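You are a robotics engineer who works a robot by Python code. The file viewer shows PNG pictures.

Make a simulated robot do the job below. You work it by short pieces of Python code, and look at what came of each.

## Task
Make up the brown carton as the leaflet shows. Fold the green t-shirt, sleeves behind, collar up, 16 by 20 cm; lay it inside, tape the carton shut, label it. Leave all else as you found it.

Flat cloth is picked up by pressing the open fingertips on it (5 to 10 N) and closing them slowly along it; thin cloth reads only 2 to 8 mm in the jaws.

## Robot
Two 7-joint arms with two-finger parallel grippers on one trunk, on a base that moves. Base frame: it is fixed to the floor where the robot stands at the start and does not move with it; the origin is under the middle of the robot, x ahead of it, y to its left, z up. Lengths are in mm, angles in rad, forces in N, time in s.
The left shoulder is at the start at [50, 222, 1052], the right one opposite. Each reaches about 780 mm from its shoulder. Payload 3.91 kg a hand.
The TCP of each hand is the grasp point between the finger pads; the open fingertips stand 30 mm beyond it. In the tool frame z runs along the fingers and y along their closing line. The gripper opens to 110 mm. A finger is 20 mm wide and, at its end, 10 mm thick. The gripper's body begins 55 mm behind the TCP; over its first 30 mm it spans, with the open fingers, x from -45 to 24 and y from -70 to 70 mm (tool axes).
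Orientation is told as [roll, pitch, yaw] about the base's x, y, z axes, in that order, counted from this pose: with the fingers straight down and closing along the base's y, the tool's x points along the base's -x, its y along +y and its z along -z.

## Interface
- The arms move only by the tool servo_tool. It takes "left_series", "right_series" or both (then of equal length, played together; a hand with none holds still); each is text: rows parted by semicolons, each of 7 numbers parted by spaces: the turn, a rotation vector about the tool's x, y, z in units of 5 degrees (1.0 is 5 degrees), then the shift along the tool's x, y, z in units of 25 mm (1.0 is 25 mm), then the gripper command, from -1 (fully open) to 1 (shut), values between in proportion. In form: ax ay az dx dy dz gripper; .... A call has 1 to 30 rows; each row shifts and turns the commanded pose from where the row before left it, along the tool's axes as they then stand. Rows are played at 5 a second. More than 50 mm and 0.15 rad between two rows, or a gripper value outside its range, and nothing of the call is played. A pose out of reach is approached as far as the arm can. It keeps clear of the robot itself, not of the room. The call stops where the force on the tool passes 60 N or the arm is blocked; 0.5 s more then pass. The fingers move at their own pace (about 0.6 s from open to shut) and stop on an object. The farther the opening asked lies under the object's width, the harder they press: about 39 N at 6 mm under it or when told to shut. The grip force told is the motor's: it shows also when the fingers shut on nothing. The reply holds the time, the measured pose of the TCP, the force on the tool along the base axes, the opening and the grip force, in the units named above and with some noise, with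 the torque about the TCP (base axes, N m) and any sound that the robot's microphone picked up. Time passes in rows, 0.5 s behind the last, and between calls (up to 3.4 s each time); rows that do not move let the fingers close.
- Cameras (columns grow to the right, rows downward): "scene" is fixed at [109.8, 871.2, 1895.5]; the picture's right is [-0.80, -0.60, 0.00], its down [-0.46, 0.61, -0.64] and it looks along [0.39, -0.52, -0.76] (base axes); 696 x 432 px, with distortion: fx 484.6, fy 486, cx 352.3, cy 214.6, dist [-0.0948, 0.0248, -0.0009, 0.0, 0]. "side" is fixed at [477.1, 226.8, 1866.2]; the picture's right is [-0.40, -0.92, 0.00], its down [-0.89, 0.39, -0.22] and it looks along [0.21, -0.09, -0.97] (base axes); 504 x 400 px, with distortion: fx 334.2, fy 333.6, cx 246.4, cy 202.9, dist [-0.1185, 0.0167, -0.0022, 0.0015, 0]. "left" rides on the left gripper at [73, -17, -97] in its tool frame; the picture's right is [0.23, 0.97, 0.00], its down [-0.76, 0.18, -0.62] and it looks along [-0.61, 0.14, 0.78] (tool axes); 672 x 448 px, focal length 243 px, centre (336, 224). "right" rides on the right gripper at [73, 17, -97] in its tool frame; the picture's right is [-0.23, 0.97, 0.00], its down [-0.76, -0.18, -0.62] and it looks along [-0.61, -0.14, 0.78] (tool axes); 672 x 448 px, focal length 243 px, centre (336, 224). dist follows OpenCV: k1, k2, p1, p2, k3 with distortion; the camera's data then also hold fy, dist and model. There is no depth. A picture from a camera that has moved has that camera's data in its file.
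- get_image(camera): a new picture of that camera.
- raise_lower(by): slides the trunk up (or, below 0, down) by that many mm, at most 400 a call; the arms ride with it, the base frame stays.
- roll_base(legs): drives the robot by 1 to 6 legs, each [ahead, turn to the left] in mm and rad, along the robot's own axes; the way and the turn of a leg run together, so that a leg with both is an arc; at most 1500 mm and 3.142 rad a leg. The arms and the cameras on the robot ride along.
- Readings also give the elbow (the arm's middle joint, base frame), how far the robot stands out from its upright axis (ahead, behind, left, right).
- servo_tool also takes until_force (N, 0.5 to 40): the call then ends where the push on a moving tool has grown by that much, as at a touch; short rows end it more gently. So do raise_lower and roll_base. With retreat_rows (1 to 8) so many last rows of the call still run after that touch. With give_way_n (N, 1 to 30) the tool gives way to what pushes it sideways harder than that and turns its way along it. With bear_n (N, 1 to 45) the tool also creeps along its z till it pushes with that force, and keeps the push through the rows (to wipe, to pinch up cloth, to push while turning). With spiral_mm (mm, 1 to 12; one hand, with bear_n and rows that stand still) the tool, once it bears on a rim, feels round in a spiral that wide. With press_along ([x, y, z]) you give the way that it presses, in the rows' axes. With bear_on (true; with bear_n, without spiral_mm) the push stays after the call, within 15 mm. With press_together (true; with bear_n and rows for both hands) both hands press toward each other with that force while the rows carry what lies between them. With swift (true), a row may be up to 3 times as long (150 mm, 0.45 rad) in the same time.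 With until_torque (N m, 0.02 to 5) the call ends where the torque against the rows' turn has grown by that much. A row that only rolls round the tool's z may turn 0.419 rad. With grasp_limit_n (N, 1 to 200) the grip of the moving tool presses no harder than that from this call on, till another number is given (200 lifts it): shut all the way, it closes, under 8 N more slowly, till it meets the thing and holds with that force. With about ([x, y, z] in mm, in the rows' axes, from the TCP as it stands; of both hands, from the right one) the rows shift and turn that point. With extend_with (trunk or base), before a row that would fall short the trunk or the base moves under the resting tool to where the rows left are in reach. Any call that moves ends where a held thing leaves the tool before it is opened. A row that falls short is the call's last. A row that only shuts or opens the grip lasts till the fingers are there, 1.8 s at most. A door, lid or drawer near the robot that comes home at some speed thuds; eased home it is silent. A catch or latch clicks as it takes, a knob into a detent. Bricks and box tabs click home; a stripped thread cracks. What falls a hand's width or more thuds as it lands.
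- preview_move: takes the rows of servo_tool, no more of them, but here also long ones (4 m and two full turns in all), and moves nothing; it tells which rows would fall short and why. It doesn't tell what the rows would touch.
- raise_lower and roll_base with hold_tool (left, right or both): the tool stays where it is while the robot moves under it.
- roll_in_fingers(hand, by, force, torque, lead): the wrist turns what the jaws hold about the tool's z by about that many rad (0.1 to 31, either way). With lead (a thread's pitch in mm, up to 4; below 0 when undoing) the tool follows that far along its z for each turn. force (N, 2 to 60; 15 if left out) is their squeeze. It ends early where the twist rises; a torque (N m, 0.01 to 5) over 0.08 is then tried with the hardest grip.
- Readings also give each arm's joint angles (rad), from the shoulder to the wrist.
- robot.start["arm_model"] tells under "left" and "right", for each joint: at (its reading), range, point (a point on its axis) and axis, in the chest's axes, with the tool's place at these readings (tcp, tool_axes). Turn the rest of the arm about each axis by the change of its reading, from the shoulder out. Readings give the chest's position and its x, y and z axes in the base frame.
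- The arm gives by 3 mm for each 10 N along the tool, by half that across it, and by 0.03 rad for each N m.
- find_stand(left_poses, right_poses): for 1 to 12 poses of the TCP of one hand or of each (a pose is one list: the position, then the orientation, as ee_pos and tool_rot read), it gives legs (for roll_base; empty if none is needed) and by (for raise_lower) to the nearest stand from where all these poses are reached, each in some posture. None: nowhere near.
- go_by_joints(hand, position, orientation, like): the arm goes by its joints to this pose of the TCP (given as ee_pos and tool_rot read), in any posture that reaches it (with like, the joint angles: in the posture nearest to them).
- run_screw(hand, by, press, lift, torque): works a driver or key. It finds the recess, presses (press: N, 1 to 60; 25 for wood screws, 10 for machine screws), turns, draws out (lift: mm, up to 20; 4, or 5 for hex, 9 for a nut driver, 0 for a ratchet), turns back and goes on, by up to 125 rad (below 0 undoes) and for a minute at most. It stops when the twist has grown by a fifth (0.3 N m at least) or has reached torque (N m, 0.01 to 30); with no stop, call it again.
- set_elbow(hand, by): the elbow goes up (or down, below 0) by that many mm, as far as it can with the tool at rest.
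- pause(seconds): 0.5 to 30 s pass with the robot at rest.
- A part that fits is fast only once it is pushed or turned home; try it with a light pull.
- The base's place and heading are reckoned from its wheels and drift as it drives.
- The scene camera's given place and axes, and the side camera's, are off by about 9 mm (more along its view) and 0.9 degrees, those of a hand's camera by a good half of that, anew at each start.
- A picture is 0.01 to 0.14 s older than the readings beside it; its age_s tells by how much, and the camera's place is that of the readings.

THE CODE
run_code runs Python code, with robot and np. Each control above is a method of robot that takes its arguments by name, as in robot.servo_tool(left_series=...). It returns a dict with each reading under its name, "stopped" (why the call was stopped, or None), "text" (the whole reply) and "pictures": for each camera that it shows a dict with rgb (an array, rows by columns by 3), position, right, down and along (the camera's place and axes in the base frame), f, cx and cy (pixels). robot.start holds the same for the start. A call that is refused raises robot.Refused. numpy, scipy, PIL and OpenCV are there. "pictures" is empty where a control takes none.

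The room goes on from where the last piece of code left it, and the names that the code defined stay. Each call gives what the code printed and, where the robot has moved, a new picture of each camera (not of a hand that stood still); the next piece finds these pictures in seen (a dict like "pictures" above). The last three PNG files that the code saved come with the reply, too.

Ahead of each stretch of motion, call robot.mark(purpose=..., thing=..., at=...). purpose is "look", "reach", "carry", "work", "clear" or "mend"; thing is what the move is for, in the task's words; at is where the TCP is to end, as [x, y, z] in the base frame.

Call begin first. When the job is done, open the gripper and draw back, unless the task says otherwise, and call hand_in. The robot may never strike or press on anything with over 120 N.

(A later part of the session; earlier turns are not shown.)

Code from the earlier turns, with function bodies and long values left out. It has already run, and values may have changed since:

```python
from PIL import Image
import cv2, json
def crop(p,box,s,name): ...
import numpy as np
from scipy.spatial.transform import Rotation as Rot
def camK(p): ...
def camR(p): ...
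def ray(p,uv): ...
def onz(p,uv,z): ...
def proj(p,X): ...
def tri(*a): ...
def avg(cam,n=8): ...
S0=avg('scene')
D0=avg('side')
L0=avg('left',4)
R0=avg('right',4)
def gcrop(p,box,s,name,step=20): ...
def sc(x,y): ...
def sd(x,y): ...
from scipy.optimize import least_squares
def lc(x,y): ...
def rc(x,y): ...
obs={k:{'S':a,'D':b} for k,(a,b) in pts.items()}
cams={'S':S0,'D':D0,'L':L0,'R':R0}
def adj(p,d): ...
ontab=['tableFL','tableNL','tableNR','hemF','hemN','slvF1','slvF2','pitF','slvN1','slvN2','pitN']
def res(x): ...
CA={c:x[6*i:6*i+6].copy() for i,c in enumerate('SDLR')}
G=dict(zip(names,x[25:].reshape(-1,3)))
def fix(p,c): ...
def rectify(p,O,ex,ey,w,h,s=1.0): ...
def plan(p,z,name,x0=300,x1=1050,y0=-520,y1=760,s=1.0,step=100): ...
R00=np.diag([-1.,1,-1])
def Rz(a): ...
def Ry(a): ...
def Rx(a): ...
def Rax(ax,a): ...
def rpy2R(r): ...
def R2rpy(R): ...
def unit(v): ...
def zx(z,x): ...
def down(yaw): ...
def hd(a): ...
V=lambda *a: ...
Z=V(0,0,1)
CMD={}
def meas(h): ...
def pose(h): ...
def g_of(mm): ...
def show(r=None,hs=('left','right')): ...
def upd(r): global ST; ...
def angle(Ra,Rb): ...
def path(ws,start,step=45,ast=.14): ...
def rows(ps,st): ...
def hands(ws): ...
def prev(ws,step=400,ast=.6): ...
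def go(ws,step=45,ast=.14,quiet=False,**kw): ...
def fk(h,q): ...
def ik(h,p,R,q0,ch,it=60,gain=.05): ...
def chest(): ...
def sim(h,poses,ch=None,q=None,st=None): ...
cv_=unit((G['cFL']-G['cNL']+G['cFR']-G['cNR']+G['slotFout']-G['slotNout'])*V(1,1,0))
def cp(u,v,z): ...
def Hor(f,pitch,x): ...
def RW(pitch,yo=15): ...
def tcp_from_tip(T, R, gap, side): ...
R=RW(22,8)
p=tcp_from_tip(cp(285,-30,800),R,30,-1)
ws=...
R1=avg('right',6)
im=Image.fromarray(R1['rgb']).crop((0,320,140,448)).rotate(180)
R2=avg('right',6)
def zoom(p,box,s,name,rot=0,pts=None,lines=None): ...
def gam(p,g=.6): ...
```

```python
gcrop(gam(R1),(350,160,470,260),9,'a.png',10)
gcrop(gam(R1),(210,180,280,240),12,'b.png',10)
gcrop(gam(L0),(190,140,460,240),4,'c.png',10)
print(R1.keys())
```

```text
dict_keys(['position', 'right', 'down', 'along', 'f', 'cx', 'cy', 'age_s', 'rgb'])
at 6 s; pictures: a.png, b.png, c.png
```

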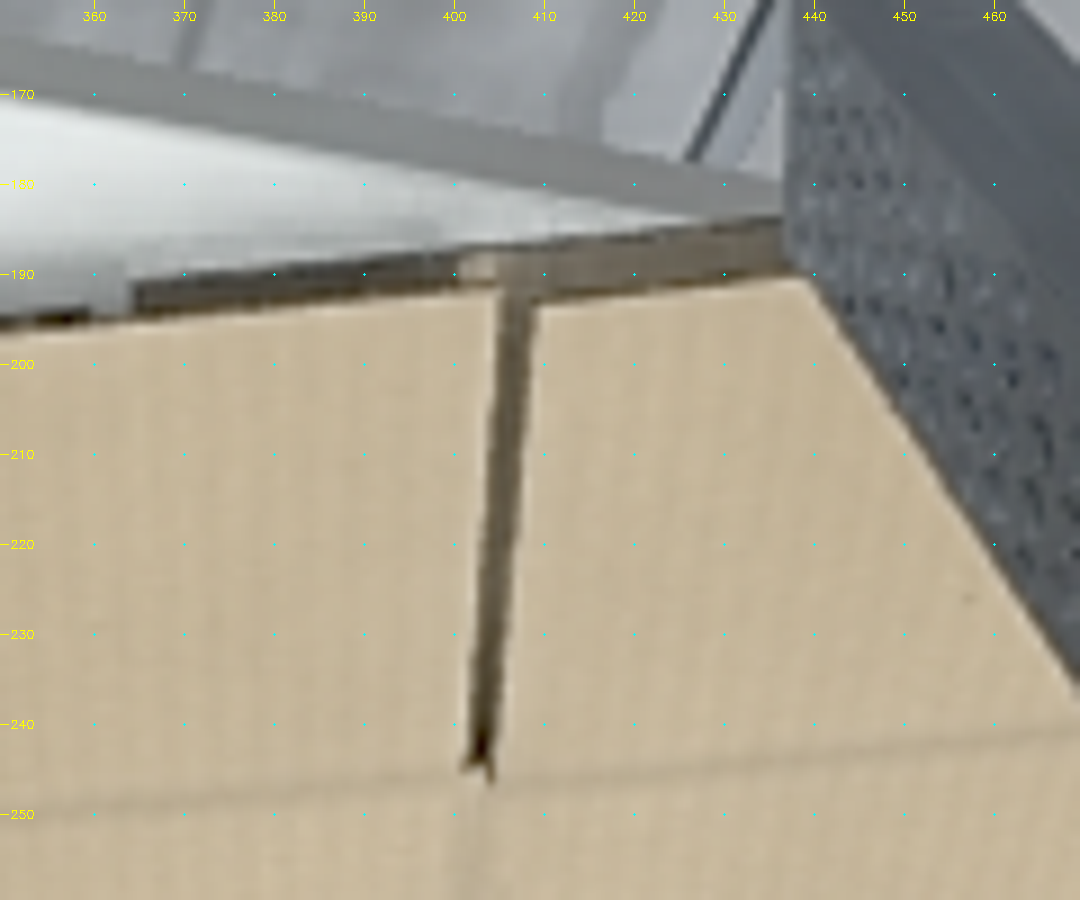

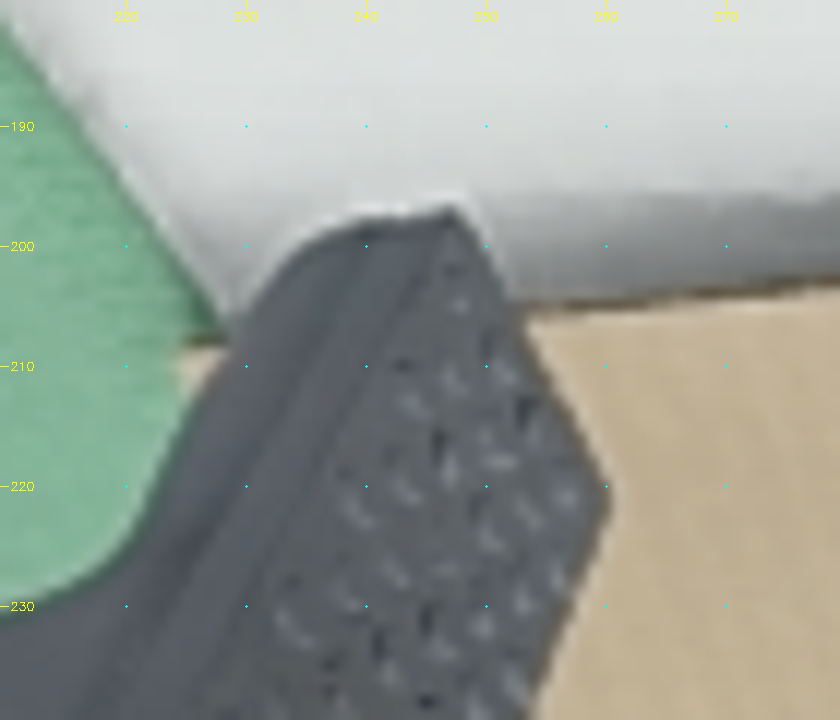

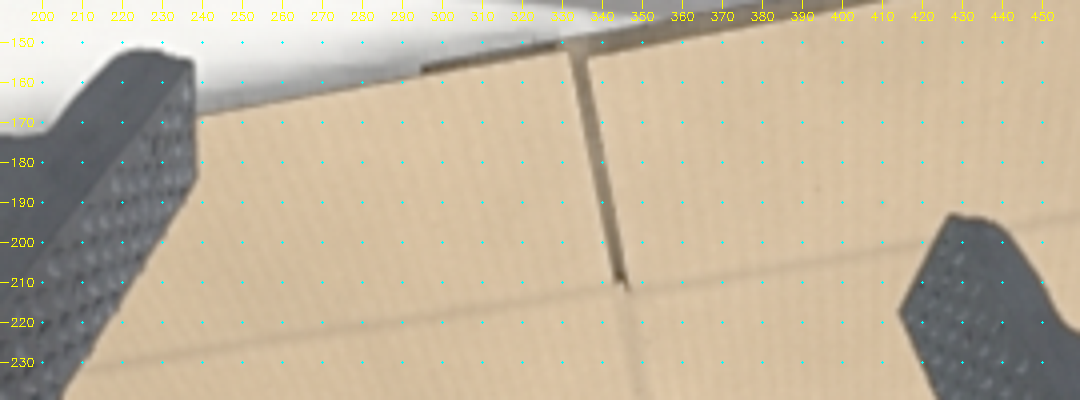

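```python
def adjm(p,d):
    q=dict(p);Rc=camR(p).T;Rn=Rc@Rot.from_rotvec(d[3:]).as_matrix()
    q['position']=np.array(p['position'])+Rc@d[:3];q['right'],q['down'],q['along']=Rn.T;return q
def move_cam(p,d):
    q=dict(p);Rm=Rot.from_rotvec([0,0,d[2]]).as_matrix();q['position']=Rm@np.array(p['position'])+V(d[0],d[1],0)
    for a in('right','down','along'): q[a]=Rm@np.array(p[a])
    return q
def tocam(p,pos,R):
    q=dict(p);q['position']=R.T@(np.array(p['position'])-pos)
    for a in('right','down','along'): q[a]=R.T@np.array(p[a])
    return q
TC={'R':tocam(R2,*meas('right')),'L':tocam(L0,np.array(robot.start['left_ee_pos']),rpy2R(robot.start['left_tool_rot']))}
print(TC['R']['position'],TC['L']['position'])
tips={'R':[((10,-54.9),(247.3,196.6)),((-10,-54.9),(260.5,221)),((10,54.9),(437,156.5)),((-10,54.9),(436.3,187)),((10,-15),(310.5,183.5)),((-10,-15),(322,218)),((10,15),(364.7,171.8))],
      'L':[((10,-54.9),(237.7,155)),((-10,-54.9),(239,184)),((10,54.9),(427.2,193)),((-10,54.9),(414.3,217.5))]}
for c in tips:
    for (x_,y_),uv in tips[c]: print(c,x_,y_,proj(TC[c],(x_,y_,30))[0],uv)
obs['Bc']={'L':(331.5,152.3),'R1':(404.8,191.7),'R2':(284.5,28.3)}
obs['Ac']={'L':(336,153.7),'R1':(409.2,193.5),'R2':(284.3,15.3)}
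obs['Dc']={'L':(294.7,155.7),'R1':(364,191),'R2':(294,137)}
obs['Cc']={'R1':(359.5,193.7),'R2':(300,144.3)}
obs['slotNin'].update(R1=(402.7,244.5),R2=(349,33.5));obs['slotFin']['R2']=(380,38.5);obs['slotFout']['R2']=(396.5,42.5)
obs['cNR']['R1']=(224,208.5);obs['slvN1']['R1']=(194,162.5);obs['slvN2']['R1']=(135,186);obs['hemF']['R1']=(72,306)
obs['leafBL']['R2']=(416.5,209.5);obs['leafTL']['R2']=(562,204.5)
cams.update(R1=R1,R2=R2)
names=list(obs);X0=np.array([G[k] if k in G else tri(*[(cams[c],uv) for c,uv in obs[k].items()])[0] for k in names])
def mk(x):
    return {'S':adj(S0,x[0:6]),'D':adj(D0,x[6:12]),'L':adjm(L0,x[12:18]),'R':adjm(R0,x[18:24]),'R1':move_cam(adjm(R1,x[18:24]),x[25:28]),'R2':move_cam(adjm(R2,x[18:24]),x[25:28])}
def res(x):
    cs=mk(x);zt=x[24];X=x[30:].reshape(-1,3);r=[]
    for i,c in enumerate('SDLR'):
        s=(6,.009) if c in 'SD' else (3,.005)
        r+=list(x[6*i:6*i+3]/s[0])+list(x[6*i+3:6*i+6]/s[1])
    r+=[x[25]/3,x[26]/3,x[27]/.01,x[28]/1,x[29]/1]
    for c,d in(('L',x[12:18]),('R',x[18:24])):
        t=adjm(TC[c],d)
        for (x_,y_),uv in tips[c]: r+=list((proj(t,(x_+np.sign(x_)*x[28],y_,30+x[29]))[0]-uv)/.7)
    for k,Xk in zip(names,X):
        for c,uv in obs[k].items(): r+=list((proj(cs[c],Xk)[0]-uv)/.6)
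        if k in ontab: r.append((Xk[2]-zt-(0 if k.startswith('table') else 2))/1.)
        if k.startswith('floor'): r.append(Xk[2]/2)
    return np.array(r)
sol=least_squares(res,np.r_[CA['S'],CA['D'],np.zeros(12),778,np.zeros(5),X0.ravel()],loss='soft_l1',x_scale='jac',max_nfev=40)
x=sol.x;print(sol.cost,x[24:30],np.degrees(x[27])); CA={c:x[6*i:6*i+6].copy() for i,c in enumerate('SDLR')};cs=mk(x);DR=x[25:28].copy()
for c in CA: print(c,CA[c][:3],np.degrees(CA[c][3:]))
G2=dict(zip(names,x[30:].reshape(-1,3)))
for k in G2: print(k,G2[k],[ (c,np.round(proj(cs[c],G2[k])[0]-uv,1).tolist()) for c,uv in obs[k].items()])
```

```text
[ 73.   17.  -98.2] [ 72.  -17.  -96.8]
R 10 -54.9 [245.5 192.3] (247.3, 196.6)
R -10 -54.9 [259.2 217.6] (260.5, 221)
R 10 54.9 [430.  152.8] (437, 156.5)
R -10 54.9 [429.8 184.2] (436.3, 187)
R 10 -15 [307.8 178.9] (310.5, 183.5)
R -10 -15 [317.2 206.3] (322, 218)
R 10 15 [358.1 168.2] (364.7, 171.8)
L 10 -54.9 [242.1 153.2] (237.7, 155)
L -10 -54.9 [242.4 184.9] (239, 184)
L 10 54.9 [428.9 192.8] (427.2, 193)
L -10 54.9 [414.9 218.4] (414.3, 217.5)
58.27139810991507 [778.7   1.5  -1.   -0.   -0.4  -2.2] -0.006999079416538103
S [15.2 -2.1 -8.6] [-0.7 -0.8 -0.8]
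D [-0.7  0.5 -1.7] [ 0.2 -0.4 -0.2]
L [0.9 2.  0. ] [0.4 0.1 0.7]
R [-3.1 -0.9  0.6] [ 0.1 -0.   0.4]
tableFL [999.6 719.3 778.7] [('S', [-0.3, -0.2]), ('D', [0.2, 0.4])]
cFR [811.5 164.1 792.3] [('S', [0.1, 0.0]), ('D', [-0.1, -0.0])]
cFL [633.7 581.3 784.7] [('S', [-0.1, -0.0]), ('D', [0.1, 0.1])]
cNL [358.3 463.6 786.9] [('S', [-0.3, -0.5]), ('D', [-0.8, 0.4]), ('L', [-0.1, -0.3])]
slotFout [705.8 398.4 793.9] [('S', [1.0, 0.4]), ('D', [-0.4, -0.0]), ('R', [-1.2, 0.3]), ('R2', [0.3, -0.8])]
slotFin [618.5 361.9 792.9] [('S', [0.1, -0.1]), ('D', [-0.0, -0.0]), ('L', [-0.3, 0.4]), ('R', [0.5, 0.1]), ('R2', [-0.7, 0.2])]
slotNin [525.1 322.1 793.2] [('S', [0.0, -0.2]), ('D', [-0.0, 0.1]), ('L', [0.1, -0.0]), ('R', [0.3, -0.2]), ('R1', [-0.5, 1.1]), ('R2', [-0.3, 0.1])]
slotNout [434.4 283.7 792.6] [('S', [-0.1, 0.6]), ('D', [0.6, 0.1]), ('L', [-0.1, 0.1]), ('R', [0.0, 0.0])]
hemF [ 890.4 -261.6  781. ] [('S', [0.1, -0.1]), ('D', [0.4, -0.2]), ('R1', [0.3, -0.1])]
hemN [ 592.9 -288.1  780.8] [('S', [0.2, 0.3]), ('D', [-0.1, -0.3])]
slvF1 [952.1  44.5 780.7] [('S', [-0.4, -0.1]), ('D', [0.4, 0.3])]
slvF2 [910.4 -43.5 780.8] [('S', [0.0, 0.1]), ('D', [0.0, -0.1])]
pitF [868.6 -28.3 780.6] [('S', [-0.2, -0.3]), ('D', [0.1, 0.3])]
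leafBL [960.3 128.3 780.9] [('S', [0.4, -0.1]), ('D', [-0.5, -0.1]), ('R2', [-0.1, 0.0])]
leafTL [1010.4  131.1 1078.7] [('S', [0.1, 0.8]), ('D', [0.1, -0.6]), ('R2', [0.1, -0.1])]
roll [886.2 461.3 833.4] [('S', [-0.0, -0.0]), ('D', [0.0, 0.0])]
roller [968.7 546.7 836.9] [('S', [-0.2, -0.1]), ('D', [0.2, 0.2])]
hEnd [863.1 273.3 822.6] [('S', [0.4, 0.1]), ('D', [-0.3, -0.3])]
hSt [894.3 394.3 824.1] [('S', [0.0, 0.0]), ('D', [-0.0, -0.0])]
labFL [ 666.7 -339.4  837.6] [('S', [-0.3, -0.0]), ('D', [0.2, 0.2])]
labFR [ 667.6 -404.7  854.6] [('S', [-0.3, 0.0]), ('D', [0.2, 0.2])]
labNL [ 547.2 -341.5  852.6] [('D', [-0.4, -0.1]), ('R', [-0.1, -0.0])]
labNR [ 550.9 -411.5  858.1] [('D', [0.6, 0.2]), ('R', [0.2, 0.0])]
slvN1 [476.8   1.4 780.9] [('D', [-0.2, -0.3]), ('L', [0.8, -0.3]), ('R', [0.3, 0.2]), ('R1', [-1.9, -0.2])]
slvN2 [535.9 -76.1 780.9] [('D', [-0.3, -0.9]), ('L', [-0.1, -0.4]), ('R', [0.1, 0.3]), ('R1', [0.2, -0.2])]
pitN [569.6 -57.1 780.7] [('D', [-1.3, 0.2]), ('L', [-0.2, 0.3]), ('R', [-0.2, -0.3])]
cNR [533.   45.1 789.4] [('D', [0.6, 0.1]), ('L', [0.0, 0.0]), ('R', [0.0, 0.7]), ('R1', [0.3, -0.4])]
tableNL [389.3 662.8 778.5] [('D', [0.3, -0.2]), ('L', [0.2, 0.1])]
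tableNR [ 492.6 -477.   778.4] [('D', [-0.6, 0.3]), ('R', [-0.2, 0.3])]
floorA [ 423.9 -496.3    0.1] [('D', [0.0, -0.4]), ('R', [0.0, -0.3]), ('S', [-0.1, -0.0])]
floorB [  441.5 -1034.7    -0.1] [('D', [-0.1, 0.2]), ('R', [0.2, 0.1]), ('S', [0.4, -0.3])]
Bc [432.9 279.9 794.3] [('L', [-0.1, -0.2]), ('R1', [-0.2, 0.4]), ('R2', [-0.1, -0.1])]
Ac [433.7 286.5 794.3] [('L', [-0.0, -0.1]), ('R1', [-0.5, 0.3]), ('R2', [-0.0, -0.1])]
Dc [455.3 230.3 779.1] [('L', [0.0, -0.2]), ('R1', [-0.6, 0.1]), ('R2', [0.0, -0.2])]
Cc [460.4 226.1 779.9] [('R1', [-0.1, -0.0]), ('R2', [0.0, -0.1])]
at 6 s; pictures: none, as the robot has not moved
```

```python
def hc(h,n=4): return adjm(avg(h,n),CA['R' if h=='right' else 'L'])
def onplane(p,uv,P0,nrm):
    o,v=ray(p,uv);return o+v*((np.array(P0)-o)@nrm)/(v@nrm)
R1c=adjm(R1,CA['R']);R2c=adjm(R2,CA['R'])
Bc=tri((R1c,(404.8,191.7)),(R2c,(284.5,28.3)))[0]
e2=onz(R1c,(255,205.5),790.5);eu=unit((e2-Bc)*V(1,1,0));ev=np.cross(Z,eu);print(Bc,e2,np.degrees(np.arctan2(ev[1],ev[0])))
for uv in [(310.5,130),(316.5,150),(321,170),(327.5,195),(338,240),(349,279),(311.7,150),(316.3,170),(322.5,195)]:
    X=onplane(R2c,uv,Bc,ev);print(uv,round((X-Bc)@eu,1),X[2].round(1))
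for uv in [(303.5,143.5),(312,170),(300,144.3),(308.5,170)]:
    X=onplane(R2c,uv,Bc+3*ev,ev);print('C',uv,round((X-Bc)@eu,1),X[2].round(1))
TIP=28.
def tcp_from_tip(T,R,gap,side): return np.array(T)-TIP*R[:,2]-side*gap/2*R[:,1]
def bp(u,v,z): return Bc*V(1,1,0)+u*eu+v*ev+z*Z
RWd=Rax(eu,-22)@Hor(ev,0,-eu)
ws=[{'right':(tcp_from_tip(bp(76,-14,790),RWd,30,-1),RWd)},{'right':(tcp_from_tip(bp(76,-4,788.3),RWd,30,-1),RWd)}]
prev(ws)
```

```text
[430.5 280.5 795. ] [513.6  88.3 790.5] 23.391561079646035
(310.5, 130) 51.7 794.0
(316.5, 150) 64.4 794.4
(321, 170) 78.1 793.7
(327.5, 195) 97.0 793.4
(338, 240) 137.0 791.8
(349, 279) 179.7 791.9
(311.7, 150) 64.0 790.8
(316.3, 170) 77.8 790.0
(322.5, 195) 96.8 789.3
C (303.5, 143.5) 59.7 784.1
C (312, 170) 78.5 784.7
C (300, 144.3) 59.9 781.2
C (308.5, 170) 78.2 781.8
2 rows: every row is in reach
at 6 s; pictures: scene, side
```

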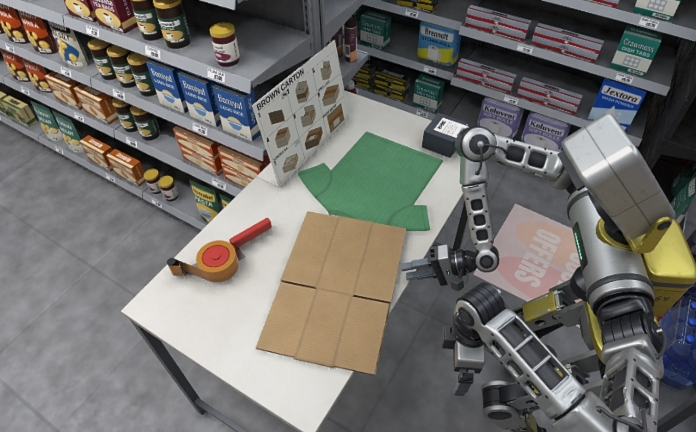

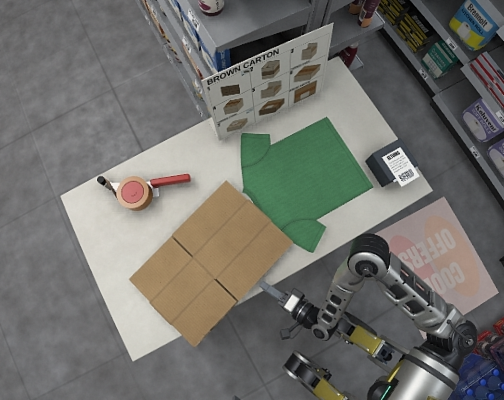

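```python
ws=[{'right':(tcp_from_tip(bp(76,-14,791),RWd,30,-1),RWd),'n':2},{'right':(tcp_from_tip(bp(76,-3,788.6),RWd,30,-1),RWd),'n':2}]
r=go(ws)
R3=hc('right')
p_,R_=meas('right');print((p_+TIP*R_[:,2]-15*R_[:,1]-Bc)@np.c_[eu,ev],(p_+TIP*R_[:,2]-15*R_[:,1])[2])
zoom(gam(R3),(250,90,400,290),5,'a.png',90)
```

```text
t 7.2 stopped: None base [1.3, 2.5, 0.524] chest [-1.1, -0.5, 1054.0]
right [434.6 200.6 814.8] rpy [ 67.6   0.1 -66.9] F [-7.9 -1.5  8.3] M [-0.14, -0.14, -0.14] gap 29.3 gf 0.0 q [1.76, 0.03, -2.37, 1.95, -2.68, 1.56, 0.89] elb [408.0, -15.0, 1096.0]
  >> right joints allow a turn about the tool's z of: [2.269, -4.014]
  rows 4 / 4 err {'right': [5.0, 0.5]}
[75.  -7.7] 790.2650638015612
at 7 s; pictures: scene, right, side, a.png
```

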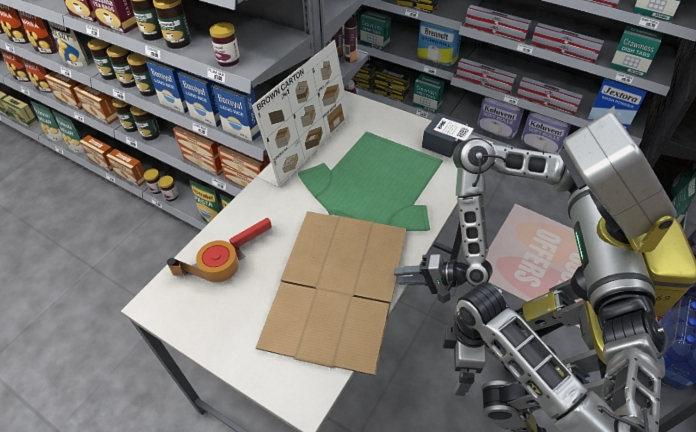

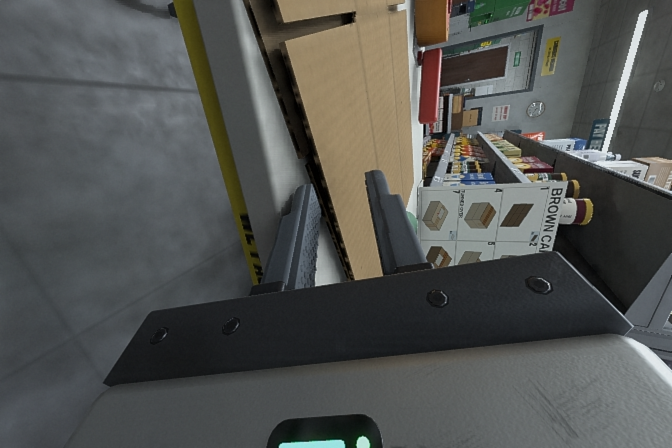

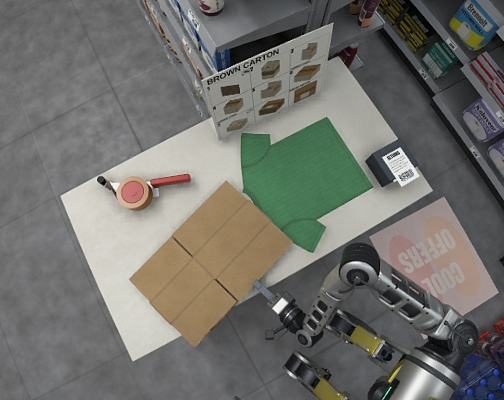

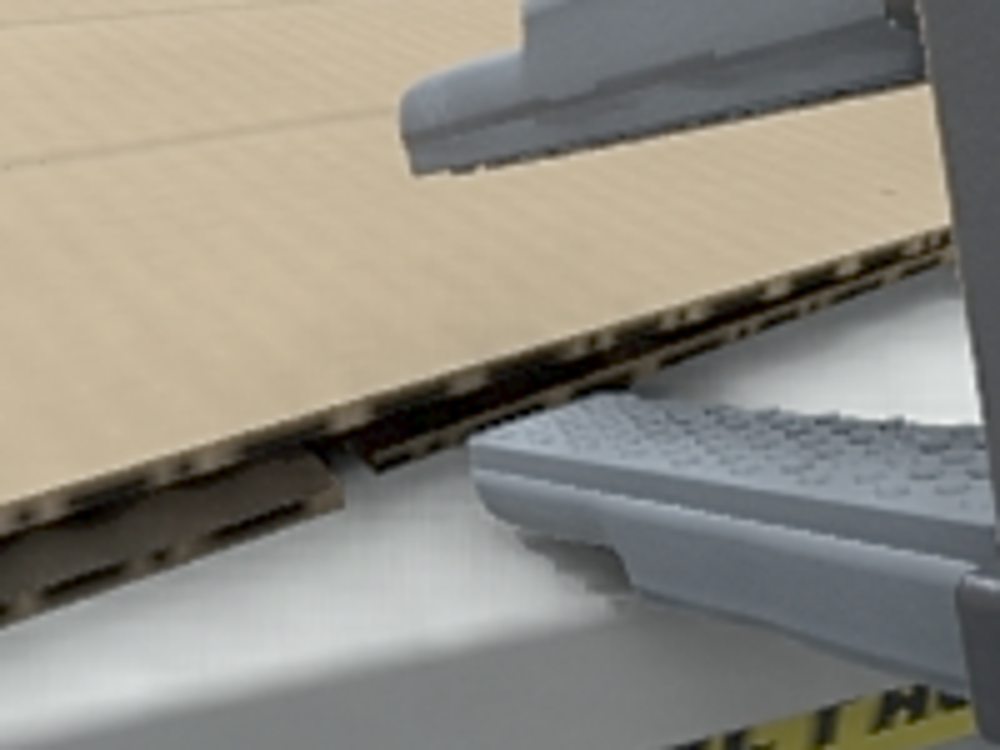

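```python
gcrop(gam(R3),(265,100,365,240),8,'a.png',10)
for uv in [(310,183.5),(322,216)]:
    o,v=ray(R3,uv); X=onplane(R3,uv,p_+(9.6 if uv[0]<315 else -9.6)*R_[:,0],R_[:,0]); print(R_.T@(X-p_),(X-Bc)@ev,X[2])
```

```text
[  9.6 -16.5  27.9] -8.333168450258295 788.8793349798692
[ -9.6 -14.3  20.7] -14.278712560258331 793.6408930855207
at 7 s; pictures: a.png
```

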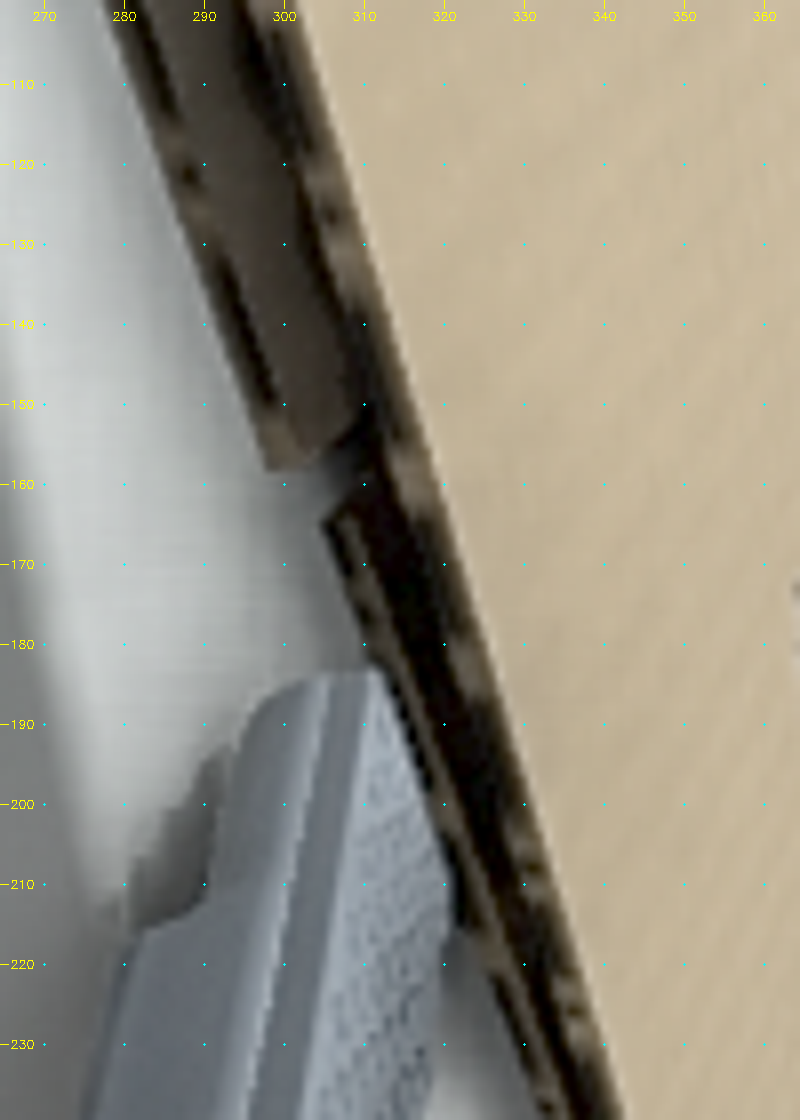

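```python
tips['R'][5]=((-10,-14.7),(321,210));tips['R'][4]=((10,-14.7),(311.5,183.3))
obs['Dc']['R3']=(297.5,158.3);obs['Cc']['R3']=(304.5,164.8)
R3raw=avg('right',3)
def mk(x):
    d={'S':adj(S0,x[0:6]),'D':adj(D0,x[6:12]),'L':adjm(L0,x[12:18]),'R':adjm(R0,x[18:24])}
    for k,p in(('R1',R1),('R2',R2),('R3',R3raw)): d[k]=move_cam(adjm(p,x[18:24]),x[25:28])
    return d
sol=least_squares(res,x,loss='soft_l1',x_scale='jac',max_nfev=30)
x=sol.x;print(sol.cost,x[24:30]); CA={c:x[6*i:6*i+6].copy() for i,c in enumerate('SDLR')};DR=x[25:28].copy()
for c in CA: print(c,CA[c][:3],np.degrees(CA[c][3:]))
G2=dict(zip(names,x[30:].reshape(-1,3)))
R3=adjm(R3raw,CA['R']);R1c=adjm(R1,CA['R']);R2c=adjm(R2,CA['R'])
Bc=tri((R1c,(404.8,191.7)),(R2c,(284.5,28.3)))[0];print(Bc,G2['Dc'])
for uv,xx in [((311.5,183.3),9.6),((321,210),-9.6)]:
    X=onplane(R3,uv,p_+xx*R_[:,0],R_[:,0]); print('pad',R_.T@(X-p_),(X-Bc)@eu,(X-Bc)@ev,X[2])
for nm,uv,vv in [('Btop',(324,177),0),('Bund',(320,182),0),('Bund',(329,210),0),('Bund',(313,158),0),('Bund',(304.5,130),0),('Bund',(296,105),0),('Ctop',(313,177),3),('Dtop',(301,154),0),('Dbot',(297.5,158),0)]:
    X=onplane(R3,uv,Bc+vv*ev,ev);print(nm,round((X-Bc)@eu,1),X[2].round(1))
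```

```text
47.154269674331275 [779.1   1.3  -1.1  -0.   -0.5  -2.5]
S [15.4 -1.6 -9. ] [-0.8 -0.8 -0.8]
D [-0.6  1.  -1.7] [ 0.2 -0.4 -0.2]
L [ 0.9  2.2 -0.1] [0.4 0.1 0.7]
R [-2.8 -0.7  0.7] [ 0.1 -0.1  0.4]
[430.6 280.4 795.1] [455.4 230.2 778.9]
pad [  9.6 -15.4  27.3] 65.3158531499151 -8.601970886529651 790.2342097524624
pad [ -9.6 -15.   26.9] 84.5152514646158 -8.921347048819456 790.643336292649
Btop 66.4 794.2
Bund 69.8 790.4
Bund 91.4 790.4
Bund 53.9 790.9
Bund 37.8 791.1
Bund 25.1 790.8
Ctop 67.9 784.5
Dtop 51.0 783.8
Dbot 53.3 780.4
at 7 s; pictures: none, as the robot has not moved
```

```python
TIP=27.5
def Rw(pitch): return Rax(eu,-pitch)@Hor(ev,0,-eu)
def tipw(u,v,z,pitch,gap=30): return (tcp_from_tip(bp(u,v,z),Rw(pitch),gap,-1),Rw(pitch),g_of(gap))
old=CMD['right'][0]-meas('right')[0]
r=go([{'right':tipw(75,-8.5,792.5,29)},{'right':tipw(75,-8.5,791.5,36)}])
print(old,meas('right')[0]-CMD['right'][0])
```

```text
t 8.0 stopped: None base [1.5, 2.6, 0.524] chest [-0.1, 0.1, 1053.8]
right [444.7 204.1 818.2] rpy [ 54.    0.  -66.6] F [1.1 2.4 1.4] M [-0.05, -0.3, -0.01] gap 29.6 gf 0.1 q [1.83, 0.14, -2.28, 1.93, -2.48, 1.32, 0.71] elb [419.0, -43.0, 1118.0]
  >> right joints allow a turn about the tool's z of: [2.793, -4.014]
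  rows 2 / 2 err {'right': [4.9, 0.0]}
[ 4.6  0.8 -1.8] [ 4.5  1.2 -1.6]
at 8 s; pictures: scene, right, side
```

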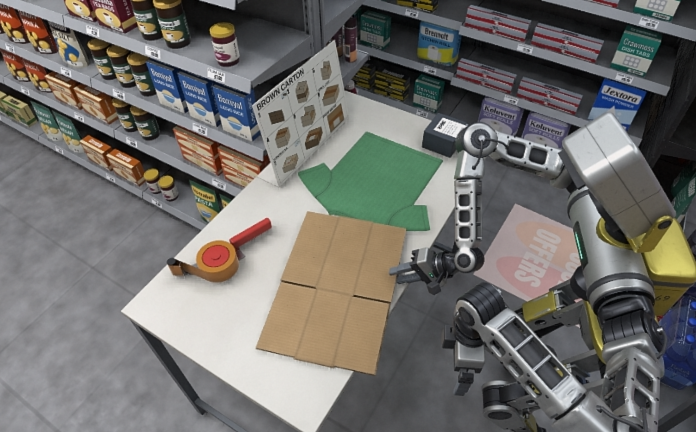

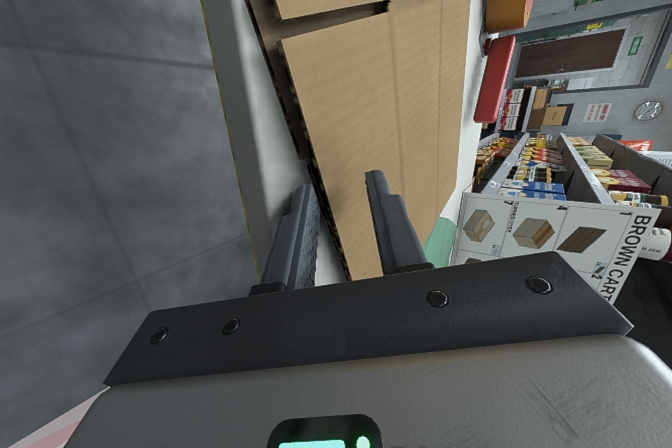

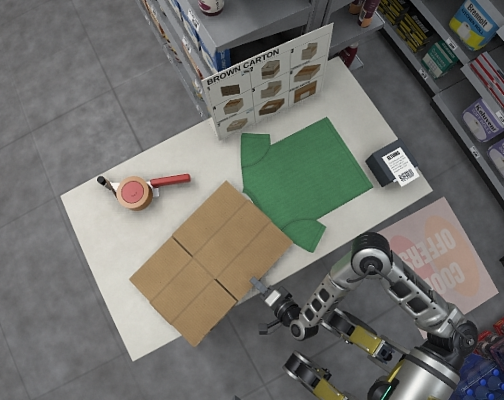

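```python
USE={'left':False,'right':False}
def pose(h): return CMD[h][:2] if USE[h] else meas(h)
robot.mark(purpose='work',thing='brown carton',at=[float(v) for v in tipw(75,6,803,14)[0]])
r=go([{'right':tipw(75,-2,788.4,36)},{'right':tipw(75,4.5,788.4,36),'n':3},{'right':tipw(75,5.5,793,32),'n':2},{'right':tipw(75,8,804,14),'n':4}])
R4=hc('right');zoom(gam(R4),(250,60,400,290),5,'a.png',90)
```

```text
t 10.4 stopped: None base [1.4, 2.5, 0.524] chest [-0.0, 0.0, 1052.5]
right [446.5 205.1 824.2] rpy [ 76.   -0.2 -66.4] F [-0.2  1.7 -1.9] M [-0.02, -0.38, -0.05] gap 30.0 gf 0.9 q [1.75, -0.0, -2.43, 1.91, -2.78, 1.66, 0.93] elb [403.0, -6.0, 1090.0]
  >> right joints allow a turn about the tool's z of: [2.094, -4.014]
  rows 10 / 10 err {'right': [1.1, 0.3]}
at 10 s; pictures: scene, right, side, a.png
```

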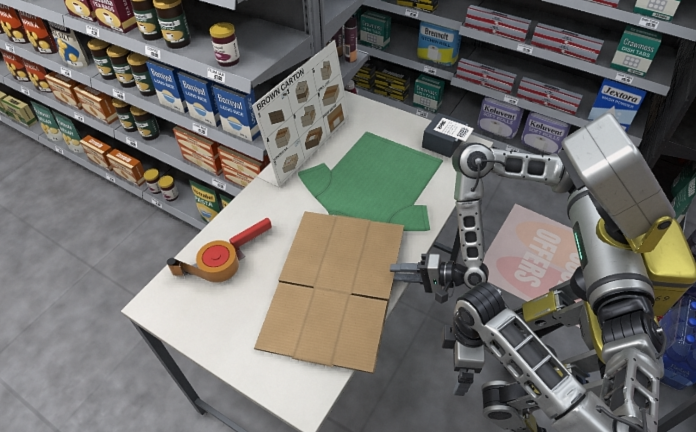

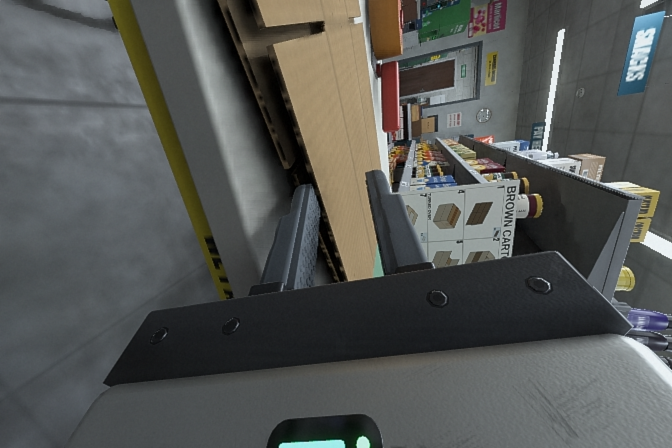

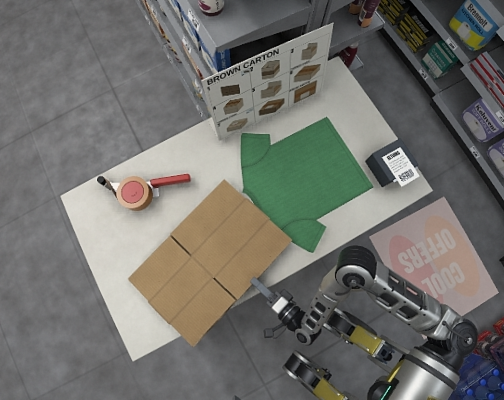

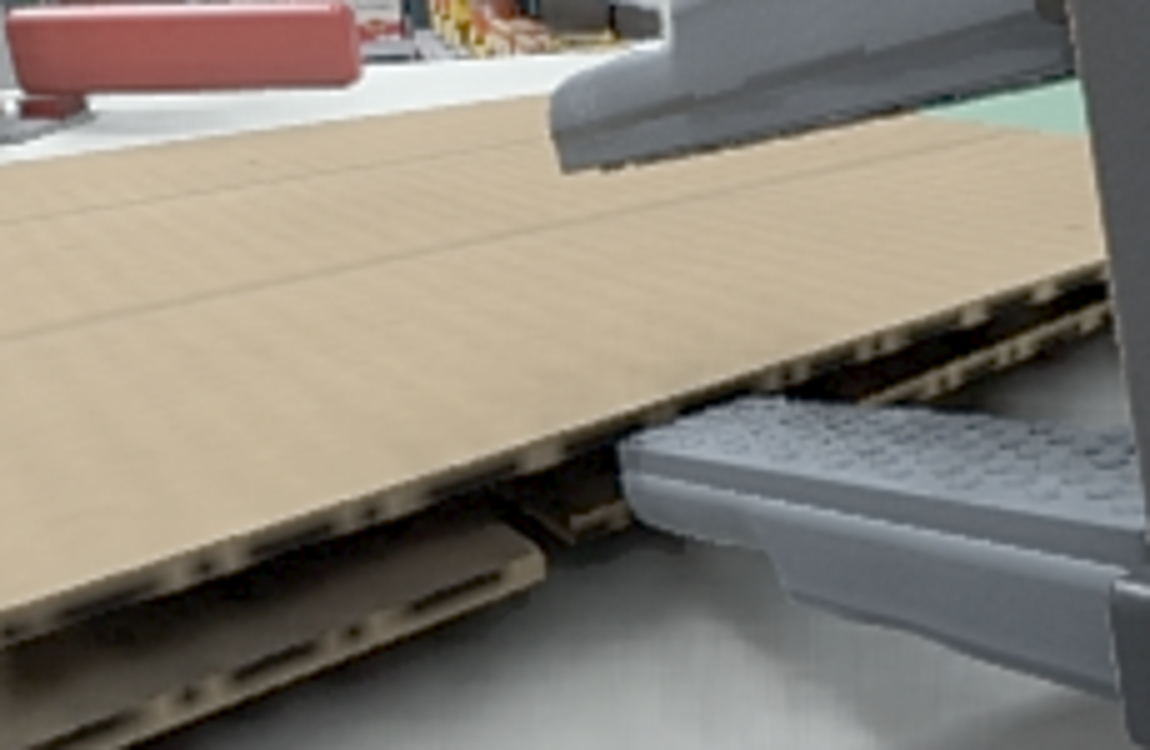

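```python
Sx=fix(avg('scene',4),'S');Dx=fix(avg('side',4),'D')
RLp=Rz(20)@Ry(-30)@R00;print(RLp[:,2])
def lowtip(P,R): # closed fingers: lowest end edge at P
    return np.array(P)-TIP*R[:,2]-9.6*R[:,0]*np.sign(-R[2,0])
ws=[{'left':(V(380,400,960),Rz(24)@Ry(-20)@R00,0.)},{'left':(lowtip(bp(5,128,822),RLp),RLp,1.)}]
prev(ws)
gcrop(gam(R4),(220,0,420,210),5,'a.png',10)
```

```text
[ 0.5  0.2 -0.9]
2 rows: every row is in reach
at 10 s; pictures: scene, side, a.png
```

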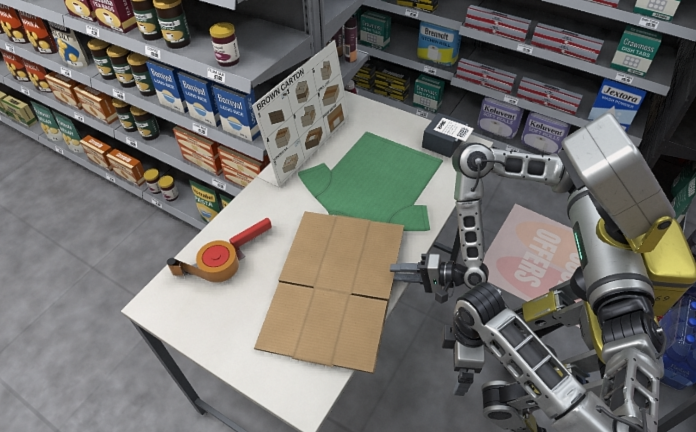

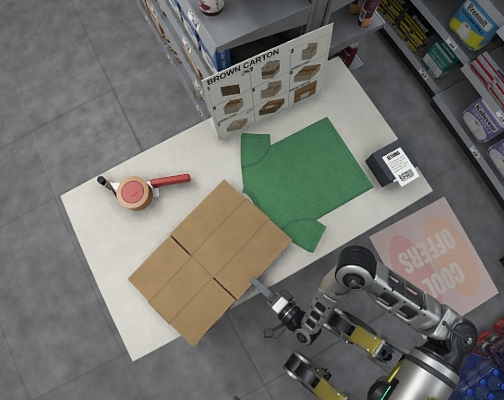

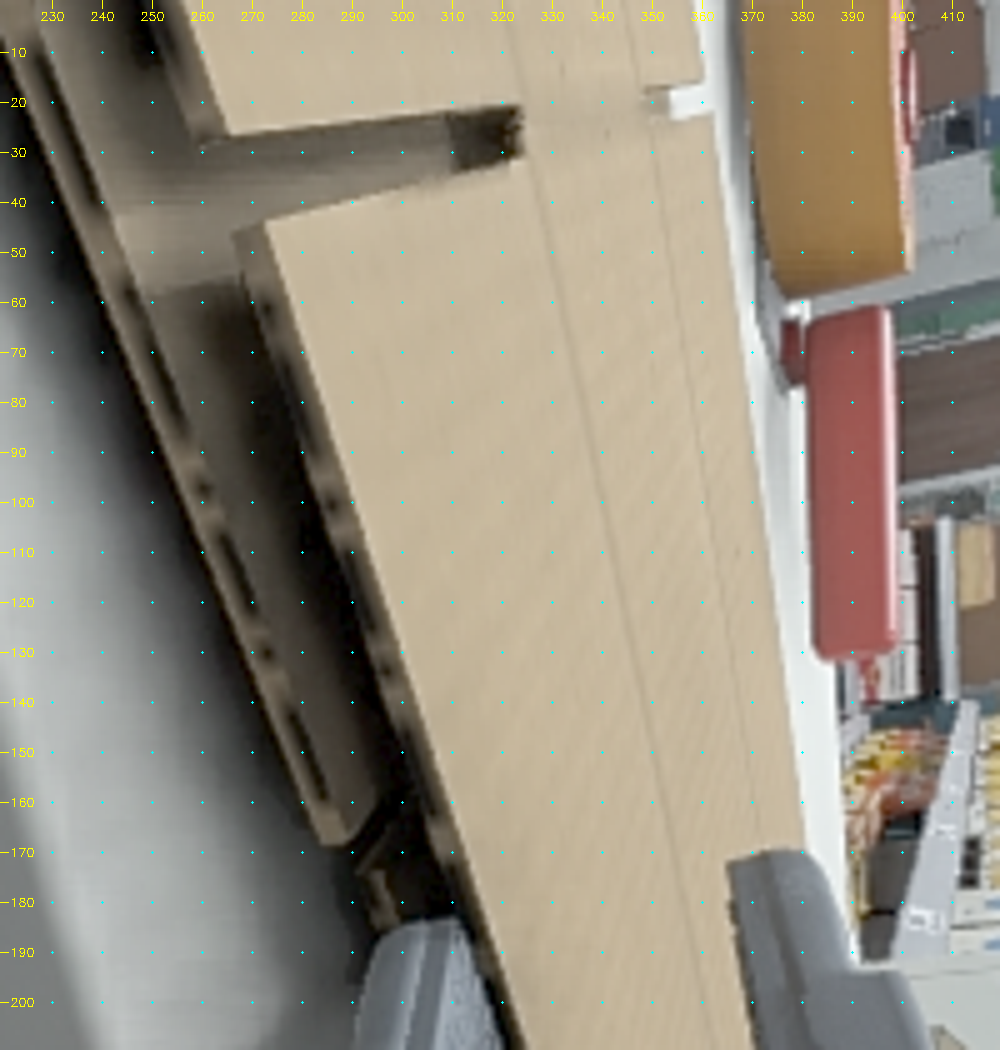

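```python
for nm,uv,vv in [('Bc',(272.5,44.5),6),('Ac',(265,26.5),9),('slot',(324.5,26.5),104),('slotF',(350,20),206),('Dtop',(247.5,58),6),('Dc',(289,165),6)]:
    X=onplane(R4,uv,Bc+vv*ev,ev);print(nm,round((X-Bc)@eu,1),X[2].round(1))
robot.mark(purpose='reach',thing='brown carton',at=[float(v) for v in lowtip(bp(5,128,800),RLp)])
r=go([{'left':(V(380,400,960),Rz(24)@Ry(-20)@R00,0.)},{'left':(lowtip(bp(5,128,830),RLp),RLp,1.)},{'left':(lowtip(bp(5,128,806),RLp),RLp,1.),'n':2}])
L1=hc('left');R5=hc('right');zoom(gam(R5),(220,0,480,290),4,'a.png',90)
```

```text
Bc 0.5 806.7
Ac -5.7 804.5
slot -2.1 802.0
slotF -3.1 800.4
Dtop 2.4 793.5
Dc 52.8 793.9
t 13.2 stopped: None base [1.4, 2.5, 0.524] chest [0.1, -0.0, 1051.9]
left [545.2 324.6 834. ] rpy [  0.  -29.9  20.2] F [-1.4 -0.8  1.4] M [-0.29, 0.09, 0.14] gap 0.0 gf 30.5 q [1.68, 0.06, -2.01, 1.0, -1.65, 0.9, -2.25] elb [189.0, 367.0, 1076.0]
  >> left joints allow a turn about the tool's z of: [0.698, -5.236]
  rows 12 / 12 err {'left': [0.7, 0.2]}
at 13 s; pictures: scene, left, side, a.png
```

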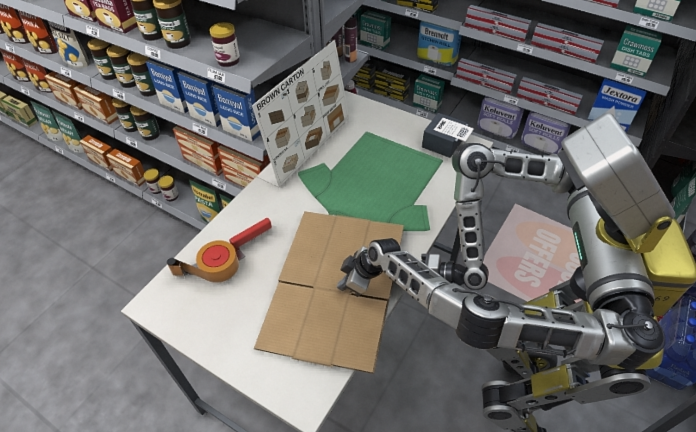

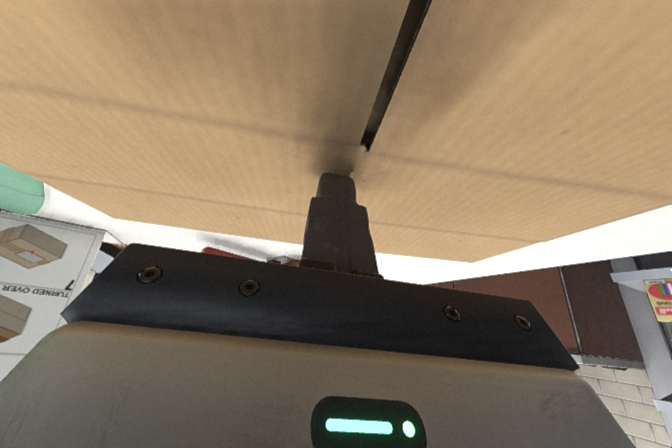

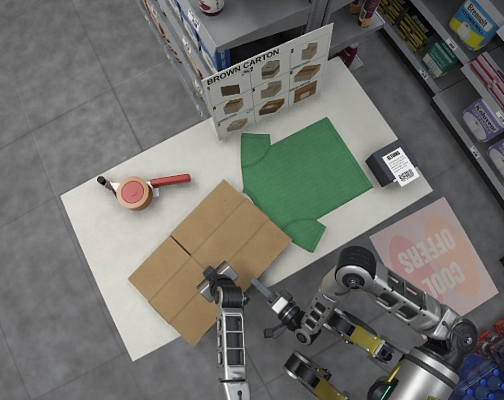

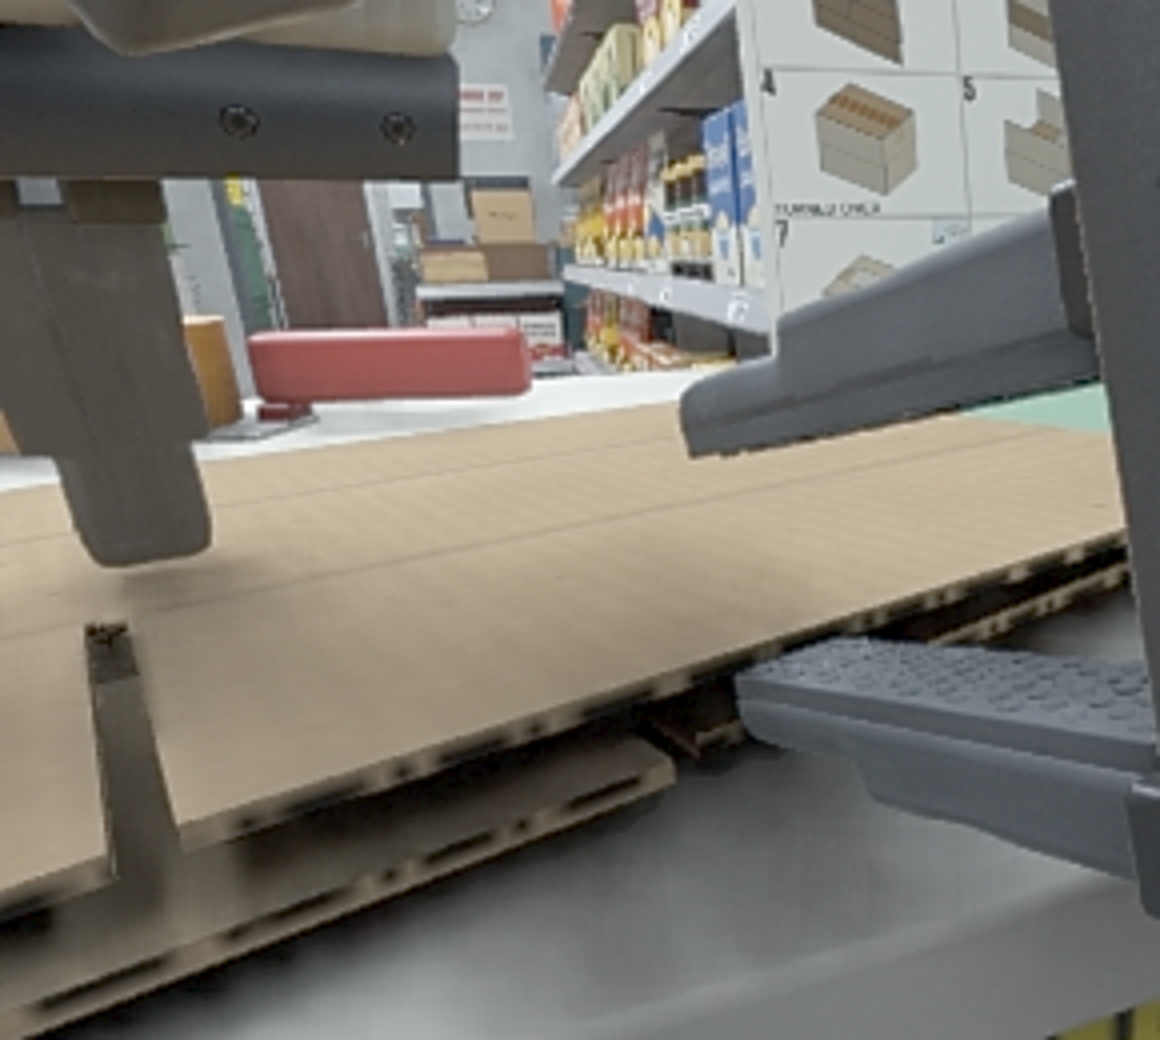

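```python
robot.mark(purpose='work',thing='brown carton',at=[float(v) for v in tipw(75,20,816,12)[0]])
lp=lambda z:(lowtip(bp(5,128,z),RLp),RLp,1.)
r=go([{'left':lp(800.5),'right':tipw(75,8,804,14),'n':2},{'left':lp(797.5),'right':tipw(75,11,805,14),'n':2},{'right':tipw(75,20,816,12),'n':4}])
R5=hc('right');zoom(gam(R5),(220,0,480,290),4,'a.png',90)
```

```text
t 15.3 stopped: None base [1.4, 2.5, 0.524] chest [-0.1, -0.1, 1051.9]
left [545.8 325.2 828.5] rpy [ -0.1 -30.4  19.7] F [ 1.5 -1.   5. ] M [-0.12, -0.04, 0.16] gap 0.0 gf 30.5 q [1.67, 0.07, -2.01, 1.01, -1.67, 0.88, -2.25] elb [188.0, 368.0, 1073.0]
right [456.2 209.6 835.7] rpy [ 77.7   0.1 -66.8] F [-2.3 -0.3 -3.7] M [-0.13, -0.06, 0.15] gap 30.4 gf 1.4 q [1.77, 0.0, -2.42, 1.89, -2.78, 1.65, 0.92] elb [403.0, -8.0, 1096.0]
  >> left joints allow a turn about the tool's z of: [0.698, -5.236] | right joints allow a turn about the tool's z of: [2.094, -4.014]
  rows 8 / 8 err {'left': [2.6, 0.6], 'right': [1.1, 0.4]}
at 15 s; pictures: scene, right, left, side, a.png
```

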